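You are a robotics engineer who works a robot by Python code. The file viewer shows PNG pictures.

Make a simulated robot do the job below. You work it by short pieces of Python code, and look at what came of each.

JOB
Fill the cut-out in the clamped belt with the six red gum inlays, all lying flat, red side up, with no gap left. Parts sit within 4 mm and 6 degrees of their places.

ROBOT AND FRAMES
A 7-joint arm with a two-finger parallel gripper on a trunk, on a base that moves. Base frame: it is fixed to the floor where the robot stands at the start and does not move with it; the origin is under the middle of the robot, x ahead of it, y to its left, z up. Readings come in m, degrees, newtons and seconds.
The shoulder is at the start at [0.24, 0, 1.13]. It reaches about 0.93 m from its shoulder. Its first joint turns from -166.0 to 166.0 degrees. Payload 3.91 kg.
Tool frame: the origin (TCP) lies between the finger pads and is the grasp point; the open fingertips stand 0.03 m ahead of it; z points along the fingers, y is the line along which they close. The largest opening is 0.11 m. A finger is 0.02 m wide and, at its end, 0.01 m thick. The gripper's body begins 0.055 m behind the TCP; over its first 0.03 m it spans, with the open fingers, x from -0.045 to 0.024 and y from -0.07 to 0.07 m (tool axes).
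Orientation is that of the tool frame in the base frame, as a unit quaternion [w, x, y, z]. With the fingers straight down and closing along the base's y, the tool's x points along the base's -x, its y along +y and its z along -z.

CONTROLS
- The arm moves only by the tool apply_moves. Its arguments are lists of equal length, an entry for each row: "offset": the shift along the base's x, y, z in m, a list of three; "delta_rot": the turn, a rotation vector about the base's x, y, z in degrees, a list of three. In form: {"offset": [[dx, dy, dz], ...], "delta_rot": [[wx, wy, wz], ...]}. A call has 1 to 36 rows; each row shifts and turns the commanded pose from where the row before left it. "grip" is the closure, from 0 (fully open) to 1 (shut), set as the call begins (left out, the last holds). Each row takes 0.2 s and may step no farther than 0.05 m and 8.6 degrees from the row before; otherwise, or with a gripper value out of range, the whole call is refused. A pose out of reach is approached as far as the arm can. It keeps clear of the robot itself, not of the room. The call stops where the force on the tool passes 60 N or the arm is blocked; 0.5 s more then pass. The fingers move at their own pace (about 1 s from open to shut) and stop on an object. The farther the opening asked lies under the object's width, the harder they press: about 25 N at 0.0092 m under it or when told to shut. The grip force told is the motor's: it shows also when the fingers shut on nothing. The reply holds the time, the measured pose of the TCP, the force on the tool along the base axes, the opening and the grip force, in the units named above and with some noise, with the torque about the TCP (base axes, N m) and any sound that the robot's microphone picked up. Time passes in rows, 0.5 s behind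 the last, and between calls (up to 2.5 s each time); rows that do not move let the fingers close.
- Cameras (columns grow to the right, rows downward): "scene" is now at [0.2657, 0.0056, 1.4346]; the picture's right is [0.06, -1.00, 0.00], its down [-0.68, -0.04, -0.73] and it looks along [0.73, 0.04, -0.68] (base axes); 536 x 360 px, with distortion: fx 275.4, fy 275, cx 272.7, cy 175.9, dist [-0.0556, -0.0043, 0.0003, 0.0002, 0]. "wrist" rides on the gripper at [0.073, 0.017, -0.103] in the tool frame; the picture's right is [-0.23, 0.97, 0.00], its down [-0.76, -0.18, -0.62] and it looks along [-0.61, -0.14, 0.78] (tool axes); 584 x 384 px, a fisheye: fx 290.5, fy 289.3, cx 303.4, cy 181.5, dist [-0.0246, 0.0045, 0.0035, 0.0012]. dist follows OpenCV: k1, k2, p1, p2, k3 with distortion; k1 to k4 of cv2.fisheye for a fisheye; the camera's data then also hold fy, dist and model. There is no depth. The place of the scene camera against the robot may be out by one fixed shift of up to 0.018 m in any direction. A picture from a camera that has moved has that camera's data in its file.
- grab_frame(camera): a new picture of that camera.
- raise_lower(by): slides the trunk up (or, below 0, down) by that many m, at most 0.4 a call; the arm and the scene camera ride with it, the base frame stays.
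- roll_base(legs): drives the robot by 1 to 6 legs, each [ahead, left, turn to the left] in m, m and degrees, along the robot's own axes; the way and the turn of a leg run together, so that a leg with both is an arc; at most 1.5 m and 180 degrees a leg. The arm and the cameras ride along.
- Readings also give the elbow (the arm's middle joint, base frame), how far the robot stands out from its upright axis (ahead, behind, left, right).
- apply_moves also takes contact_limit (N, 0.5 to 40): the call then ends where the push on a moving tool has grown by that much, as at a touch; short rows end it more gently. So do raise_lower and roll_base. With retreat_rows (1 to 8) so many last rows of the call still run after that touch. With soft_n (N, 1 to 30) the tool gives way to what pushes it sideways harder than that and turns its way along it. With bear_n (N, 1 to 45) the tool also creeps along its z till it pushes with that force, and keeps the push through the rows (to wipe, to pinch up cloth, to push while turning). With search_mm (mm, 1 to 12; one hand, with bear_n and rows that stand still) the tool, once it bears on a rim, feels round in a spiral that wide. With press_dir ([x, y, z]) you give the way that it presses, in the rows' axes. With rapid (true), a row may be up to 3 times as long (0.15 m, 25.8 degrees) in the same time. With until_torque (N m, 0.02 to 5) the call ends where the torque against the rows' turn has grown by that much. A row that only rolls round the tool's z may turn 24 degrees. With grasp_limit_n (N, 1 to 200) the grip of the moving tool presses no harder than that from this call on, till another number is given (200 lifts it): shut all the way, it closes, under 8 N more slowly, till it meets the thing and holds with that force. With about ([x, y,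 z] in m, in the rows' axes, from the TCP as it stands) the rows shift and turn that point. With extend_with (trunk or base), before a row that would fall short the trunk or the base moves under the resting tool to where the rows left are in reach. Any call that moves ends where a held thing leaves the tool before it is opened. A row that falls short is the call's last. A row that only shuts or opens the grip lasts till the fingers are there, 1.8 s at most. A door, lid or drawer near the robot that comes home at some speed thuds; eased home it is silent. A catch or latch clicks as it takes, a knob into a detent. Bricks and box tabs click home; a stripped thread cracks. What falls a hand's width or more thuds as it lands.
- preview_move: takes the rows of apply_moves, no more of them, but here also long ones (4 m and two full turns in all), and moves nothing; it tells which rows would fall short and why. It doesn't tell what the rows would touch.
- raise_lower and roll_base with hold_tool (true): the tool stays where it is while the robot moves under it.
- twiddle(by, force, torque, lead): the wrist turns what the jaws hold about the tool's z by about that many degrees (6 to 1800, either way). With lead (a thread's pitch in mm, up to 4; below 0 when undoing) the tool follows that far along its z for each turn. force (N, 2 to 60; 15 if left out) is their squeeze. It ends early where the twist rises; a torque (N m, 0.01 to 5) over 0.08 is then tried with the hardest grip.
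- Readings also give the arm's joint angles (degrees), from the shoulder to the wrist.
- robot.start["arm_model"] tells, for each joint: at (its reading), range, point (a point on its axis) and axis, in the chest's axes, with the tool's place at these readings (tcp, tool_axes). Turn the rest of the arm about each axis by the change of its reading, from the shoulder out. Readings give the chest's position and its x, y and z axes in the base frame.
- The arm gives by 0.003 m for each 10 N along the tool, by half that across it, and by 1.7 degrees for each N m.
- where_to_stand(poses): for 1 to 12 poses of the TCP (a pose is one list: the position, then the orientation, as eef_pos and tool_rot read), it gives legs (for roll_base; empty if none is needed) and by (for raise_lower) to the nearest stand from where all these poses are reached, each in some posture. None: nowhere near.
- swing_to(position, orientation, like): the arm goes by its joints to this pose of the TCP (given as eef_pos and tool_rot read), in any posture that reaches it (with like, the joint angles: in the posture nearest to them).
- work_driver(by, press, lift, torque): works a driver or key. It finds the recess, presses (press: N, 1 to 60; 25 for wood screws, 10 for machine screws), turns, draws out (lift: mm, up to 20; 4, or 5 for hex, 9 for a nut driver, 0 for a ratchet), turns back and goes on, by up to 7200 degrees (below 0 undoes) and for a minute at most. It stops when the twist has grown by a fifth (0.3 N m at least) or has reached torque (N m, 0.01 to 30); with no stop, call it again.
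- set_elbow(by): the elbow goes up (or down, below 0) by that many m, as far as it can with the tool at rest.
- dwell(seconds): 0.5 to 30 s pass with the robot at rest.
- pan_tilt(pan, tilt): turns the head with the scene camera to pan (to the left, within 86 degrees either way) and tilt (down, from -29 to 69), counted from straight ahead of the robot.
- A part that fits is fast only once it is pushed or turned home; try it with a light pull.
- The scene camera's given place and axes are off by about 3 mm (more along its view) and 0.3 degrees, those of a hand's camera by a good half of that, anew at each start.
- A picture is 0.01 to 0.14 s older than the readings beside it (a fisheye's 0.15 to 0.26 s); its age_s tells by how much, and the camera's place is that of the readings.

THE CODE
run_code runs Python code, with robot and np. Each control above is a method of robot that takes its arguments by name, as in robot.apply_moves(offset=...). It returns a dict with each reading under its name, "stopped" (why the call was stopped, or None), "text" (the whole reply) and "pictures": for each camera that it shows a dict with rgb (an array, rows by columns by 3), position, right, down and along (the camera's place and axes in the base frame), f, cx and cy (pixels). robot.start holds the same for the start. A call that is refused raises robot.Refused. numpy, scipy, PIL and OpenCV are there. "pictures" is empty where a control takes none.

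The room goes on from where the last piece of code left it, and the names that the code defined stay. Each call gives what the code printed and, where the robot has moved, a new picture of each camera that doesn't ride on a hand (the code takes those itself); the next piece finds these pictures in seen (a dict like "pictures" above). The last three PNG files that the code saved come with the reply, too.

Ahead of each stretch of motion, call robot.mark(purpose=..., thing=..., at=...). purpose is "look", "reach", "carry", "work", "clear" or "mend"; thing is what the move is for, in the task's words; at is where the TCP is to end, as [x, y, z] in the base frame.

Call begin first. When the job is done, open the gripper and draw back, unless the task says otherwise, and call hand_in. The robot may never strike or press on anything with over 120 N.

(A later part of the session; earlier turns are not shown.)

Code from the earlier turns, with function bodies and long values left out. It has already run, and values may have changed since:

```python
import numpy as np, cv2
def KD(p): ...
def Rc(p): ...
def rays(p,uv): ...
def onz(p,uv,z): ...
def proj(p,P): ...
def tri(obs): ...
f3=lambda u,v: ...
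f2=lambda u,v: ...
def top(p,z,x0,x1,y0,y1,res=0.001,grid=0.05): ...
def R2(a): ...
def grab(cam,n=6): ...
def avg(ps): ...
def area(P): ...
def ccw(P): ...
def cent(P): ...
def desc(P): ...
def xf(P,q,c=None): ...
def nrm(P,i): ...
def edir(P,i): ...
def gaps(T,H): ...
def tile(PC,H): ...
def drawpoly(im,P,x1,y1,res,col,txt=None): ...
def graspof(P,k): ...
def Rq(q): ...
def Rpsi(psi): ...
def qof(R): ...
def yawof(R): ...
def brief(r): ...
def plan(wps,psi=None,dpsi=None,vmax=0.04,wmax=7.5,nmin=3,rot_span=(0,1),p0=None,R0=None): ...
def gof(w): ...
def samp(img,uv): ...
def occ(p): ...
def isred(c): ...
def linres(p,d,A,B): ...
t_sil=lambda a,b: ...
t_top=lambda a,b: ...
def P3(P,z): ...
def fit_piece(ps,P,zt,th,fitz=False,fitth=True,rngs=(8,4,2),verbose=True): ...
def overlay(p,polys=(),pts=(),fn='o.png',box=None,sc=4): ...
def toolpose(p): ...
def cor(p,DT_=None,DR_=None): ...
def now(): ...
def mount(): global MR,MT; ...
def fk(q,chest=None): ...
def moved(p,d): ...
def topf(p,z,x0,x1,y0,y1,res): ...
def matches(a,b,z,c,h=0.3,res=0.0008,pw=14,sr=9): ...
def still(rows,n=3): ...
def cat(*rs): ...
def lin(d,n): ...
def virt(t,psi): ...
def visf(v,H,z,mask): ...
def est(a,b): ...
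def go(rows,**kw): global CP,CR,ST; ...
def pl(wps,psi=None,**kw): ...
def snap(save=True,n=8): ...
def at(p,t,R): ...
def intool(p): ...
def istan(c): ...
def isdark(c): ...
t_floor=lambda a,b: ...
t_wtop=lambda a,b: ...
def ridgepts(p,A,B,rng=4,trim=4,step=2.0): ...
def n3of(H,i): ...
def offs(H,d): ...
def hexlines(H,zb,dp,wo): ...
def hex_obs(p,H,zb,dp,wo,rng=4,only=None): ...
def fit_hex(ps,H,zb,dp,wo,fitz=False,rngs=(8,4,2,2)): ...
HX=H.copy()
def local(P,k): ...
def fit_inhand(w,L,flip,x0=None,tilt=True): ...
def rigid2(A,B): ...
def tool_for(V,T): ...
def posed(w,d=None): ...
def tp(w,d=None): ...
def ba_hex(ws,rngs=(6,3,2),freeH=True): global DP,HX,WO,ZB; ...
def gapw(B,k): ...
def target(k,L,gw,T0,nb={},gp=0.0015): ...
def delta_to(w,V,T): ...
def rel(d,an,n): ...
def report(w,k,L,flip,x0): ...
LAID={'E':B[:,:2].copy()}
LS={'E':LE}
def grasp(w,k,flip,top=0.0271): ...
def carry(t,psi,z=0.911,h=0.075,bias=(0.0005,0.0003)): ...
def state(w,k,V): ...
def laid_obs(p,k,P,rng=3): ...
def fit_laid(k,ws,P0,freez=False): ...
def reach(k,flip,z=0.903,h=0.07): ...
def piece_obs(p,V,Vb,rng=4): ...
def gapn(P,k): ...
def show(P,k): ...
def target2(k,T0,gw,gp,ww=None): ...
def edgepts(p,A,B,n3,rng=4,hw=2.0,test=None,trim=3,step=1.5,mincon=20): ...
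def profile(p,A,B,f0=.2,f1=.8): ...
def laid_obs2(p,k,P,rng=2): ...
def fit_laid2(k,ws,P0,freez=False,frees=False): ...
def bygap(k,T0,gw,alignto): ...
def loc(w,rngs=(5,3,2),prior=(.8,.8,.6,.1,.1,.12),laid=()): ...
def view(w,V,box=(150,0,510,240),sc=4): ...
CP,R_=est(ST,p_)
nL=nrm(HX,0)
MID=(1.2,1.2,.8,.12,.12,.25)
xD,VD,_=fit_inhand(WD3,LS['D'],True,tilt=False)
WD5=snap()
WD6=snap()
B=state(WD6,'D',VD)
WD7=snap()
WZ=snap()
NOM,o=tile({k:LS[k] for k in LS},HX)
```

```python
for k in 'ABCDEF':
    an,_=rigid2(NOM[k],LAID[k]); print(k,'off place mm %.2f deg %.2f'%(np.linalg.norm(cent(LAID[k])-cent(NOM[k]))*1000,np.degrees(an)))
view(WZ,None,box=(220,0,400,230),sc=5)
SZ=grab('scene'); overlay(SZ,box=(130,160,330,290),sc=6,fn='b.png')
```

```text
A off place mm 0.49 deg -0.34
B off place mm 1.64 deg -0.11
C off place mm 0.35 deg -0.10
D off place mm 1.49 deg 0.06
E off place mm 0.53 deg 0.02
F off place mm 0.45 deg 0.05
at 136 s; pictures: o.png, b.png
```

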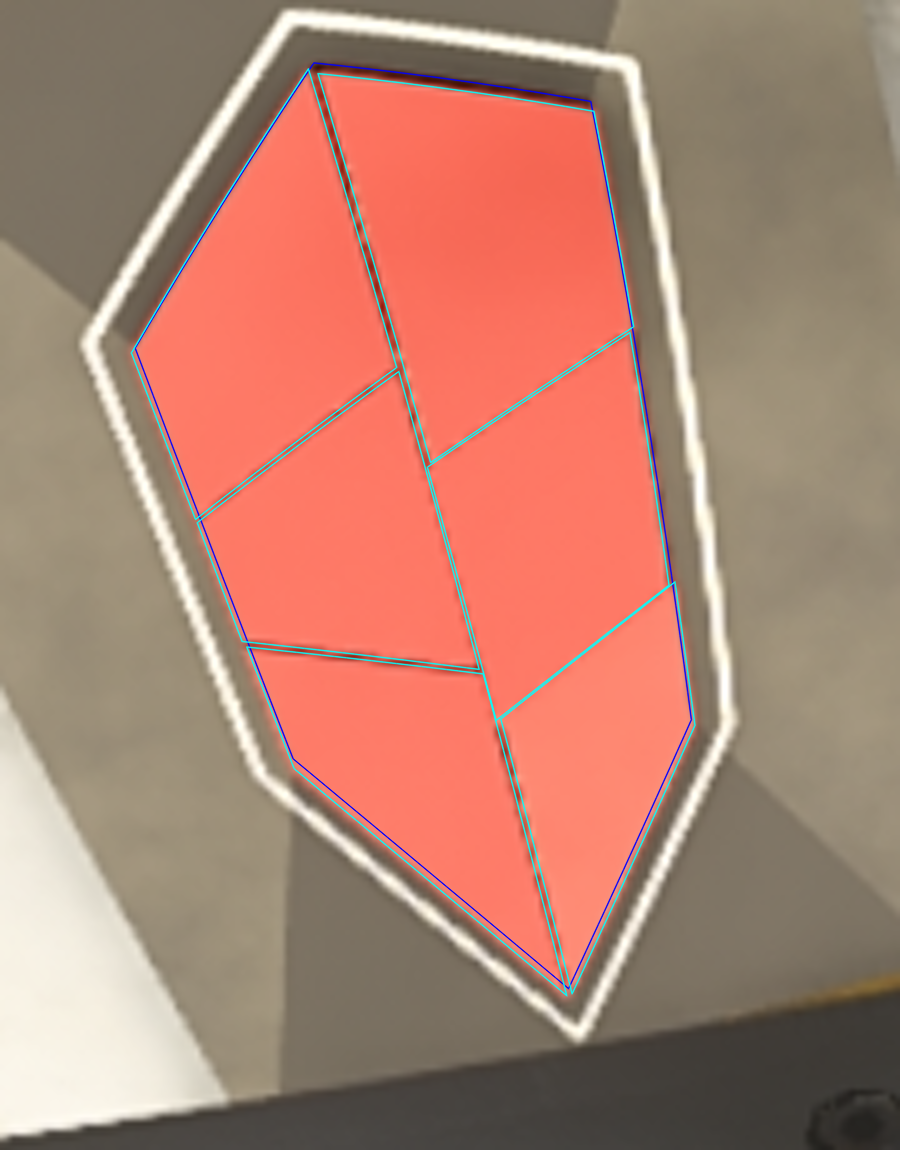

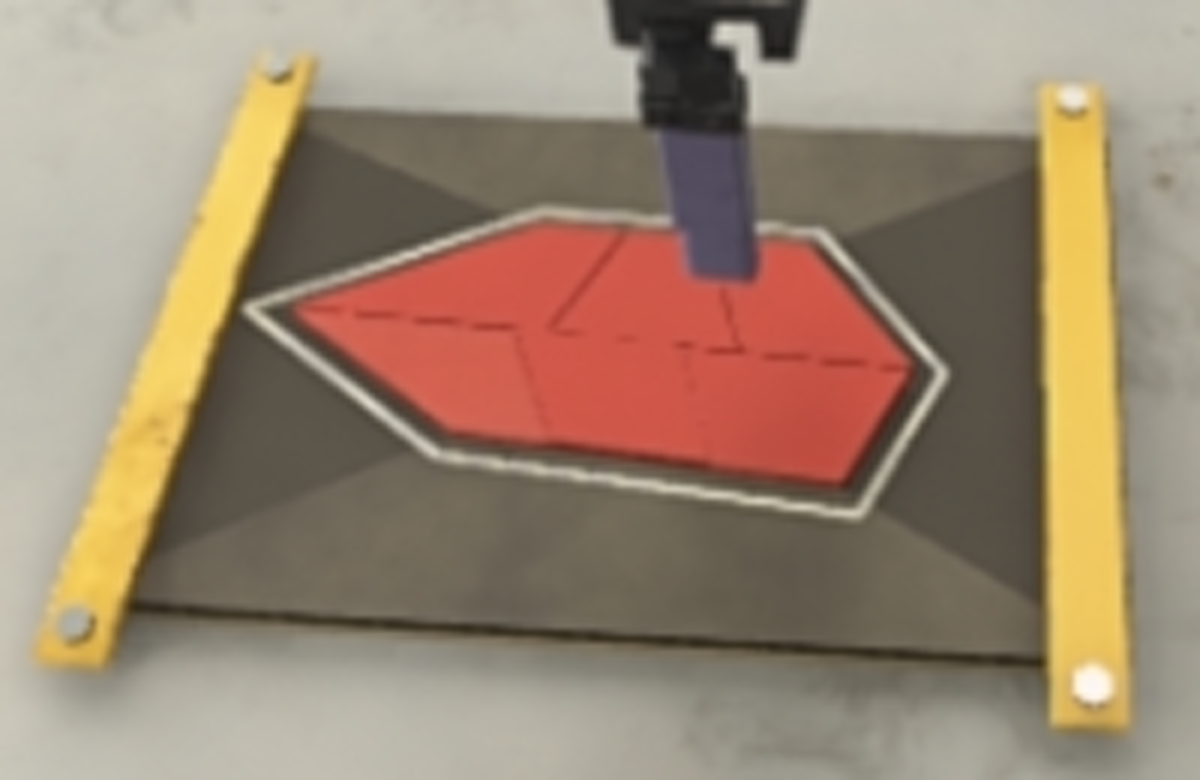

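Request:
hand_in()

```text
Handed in.
```

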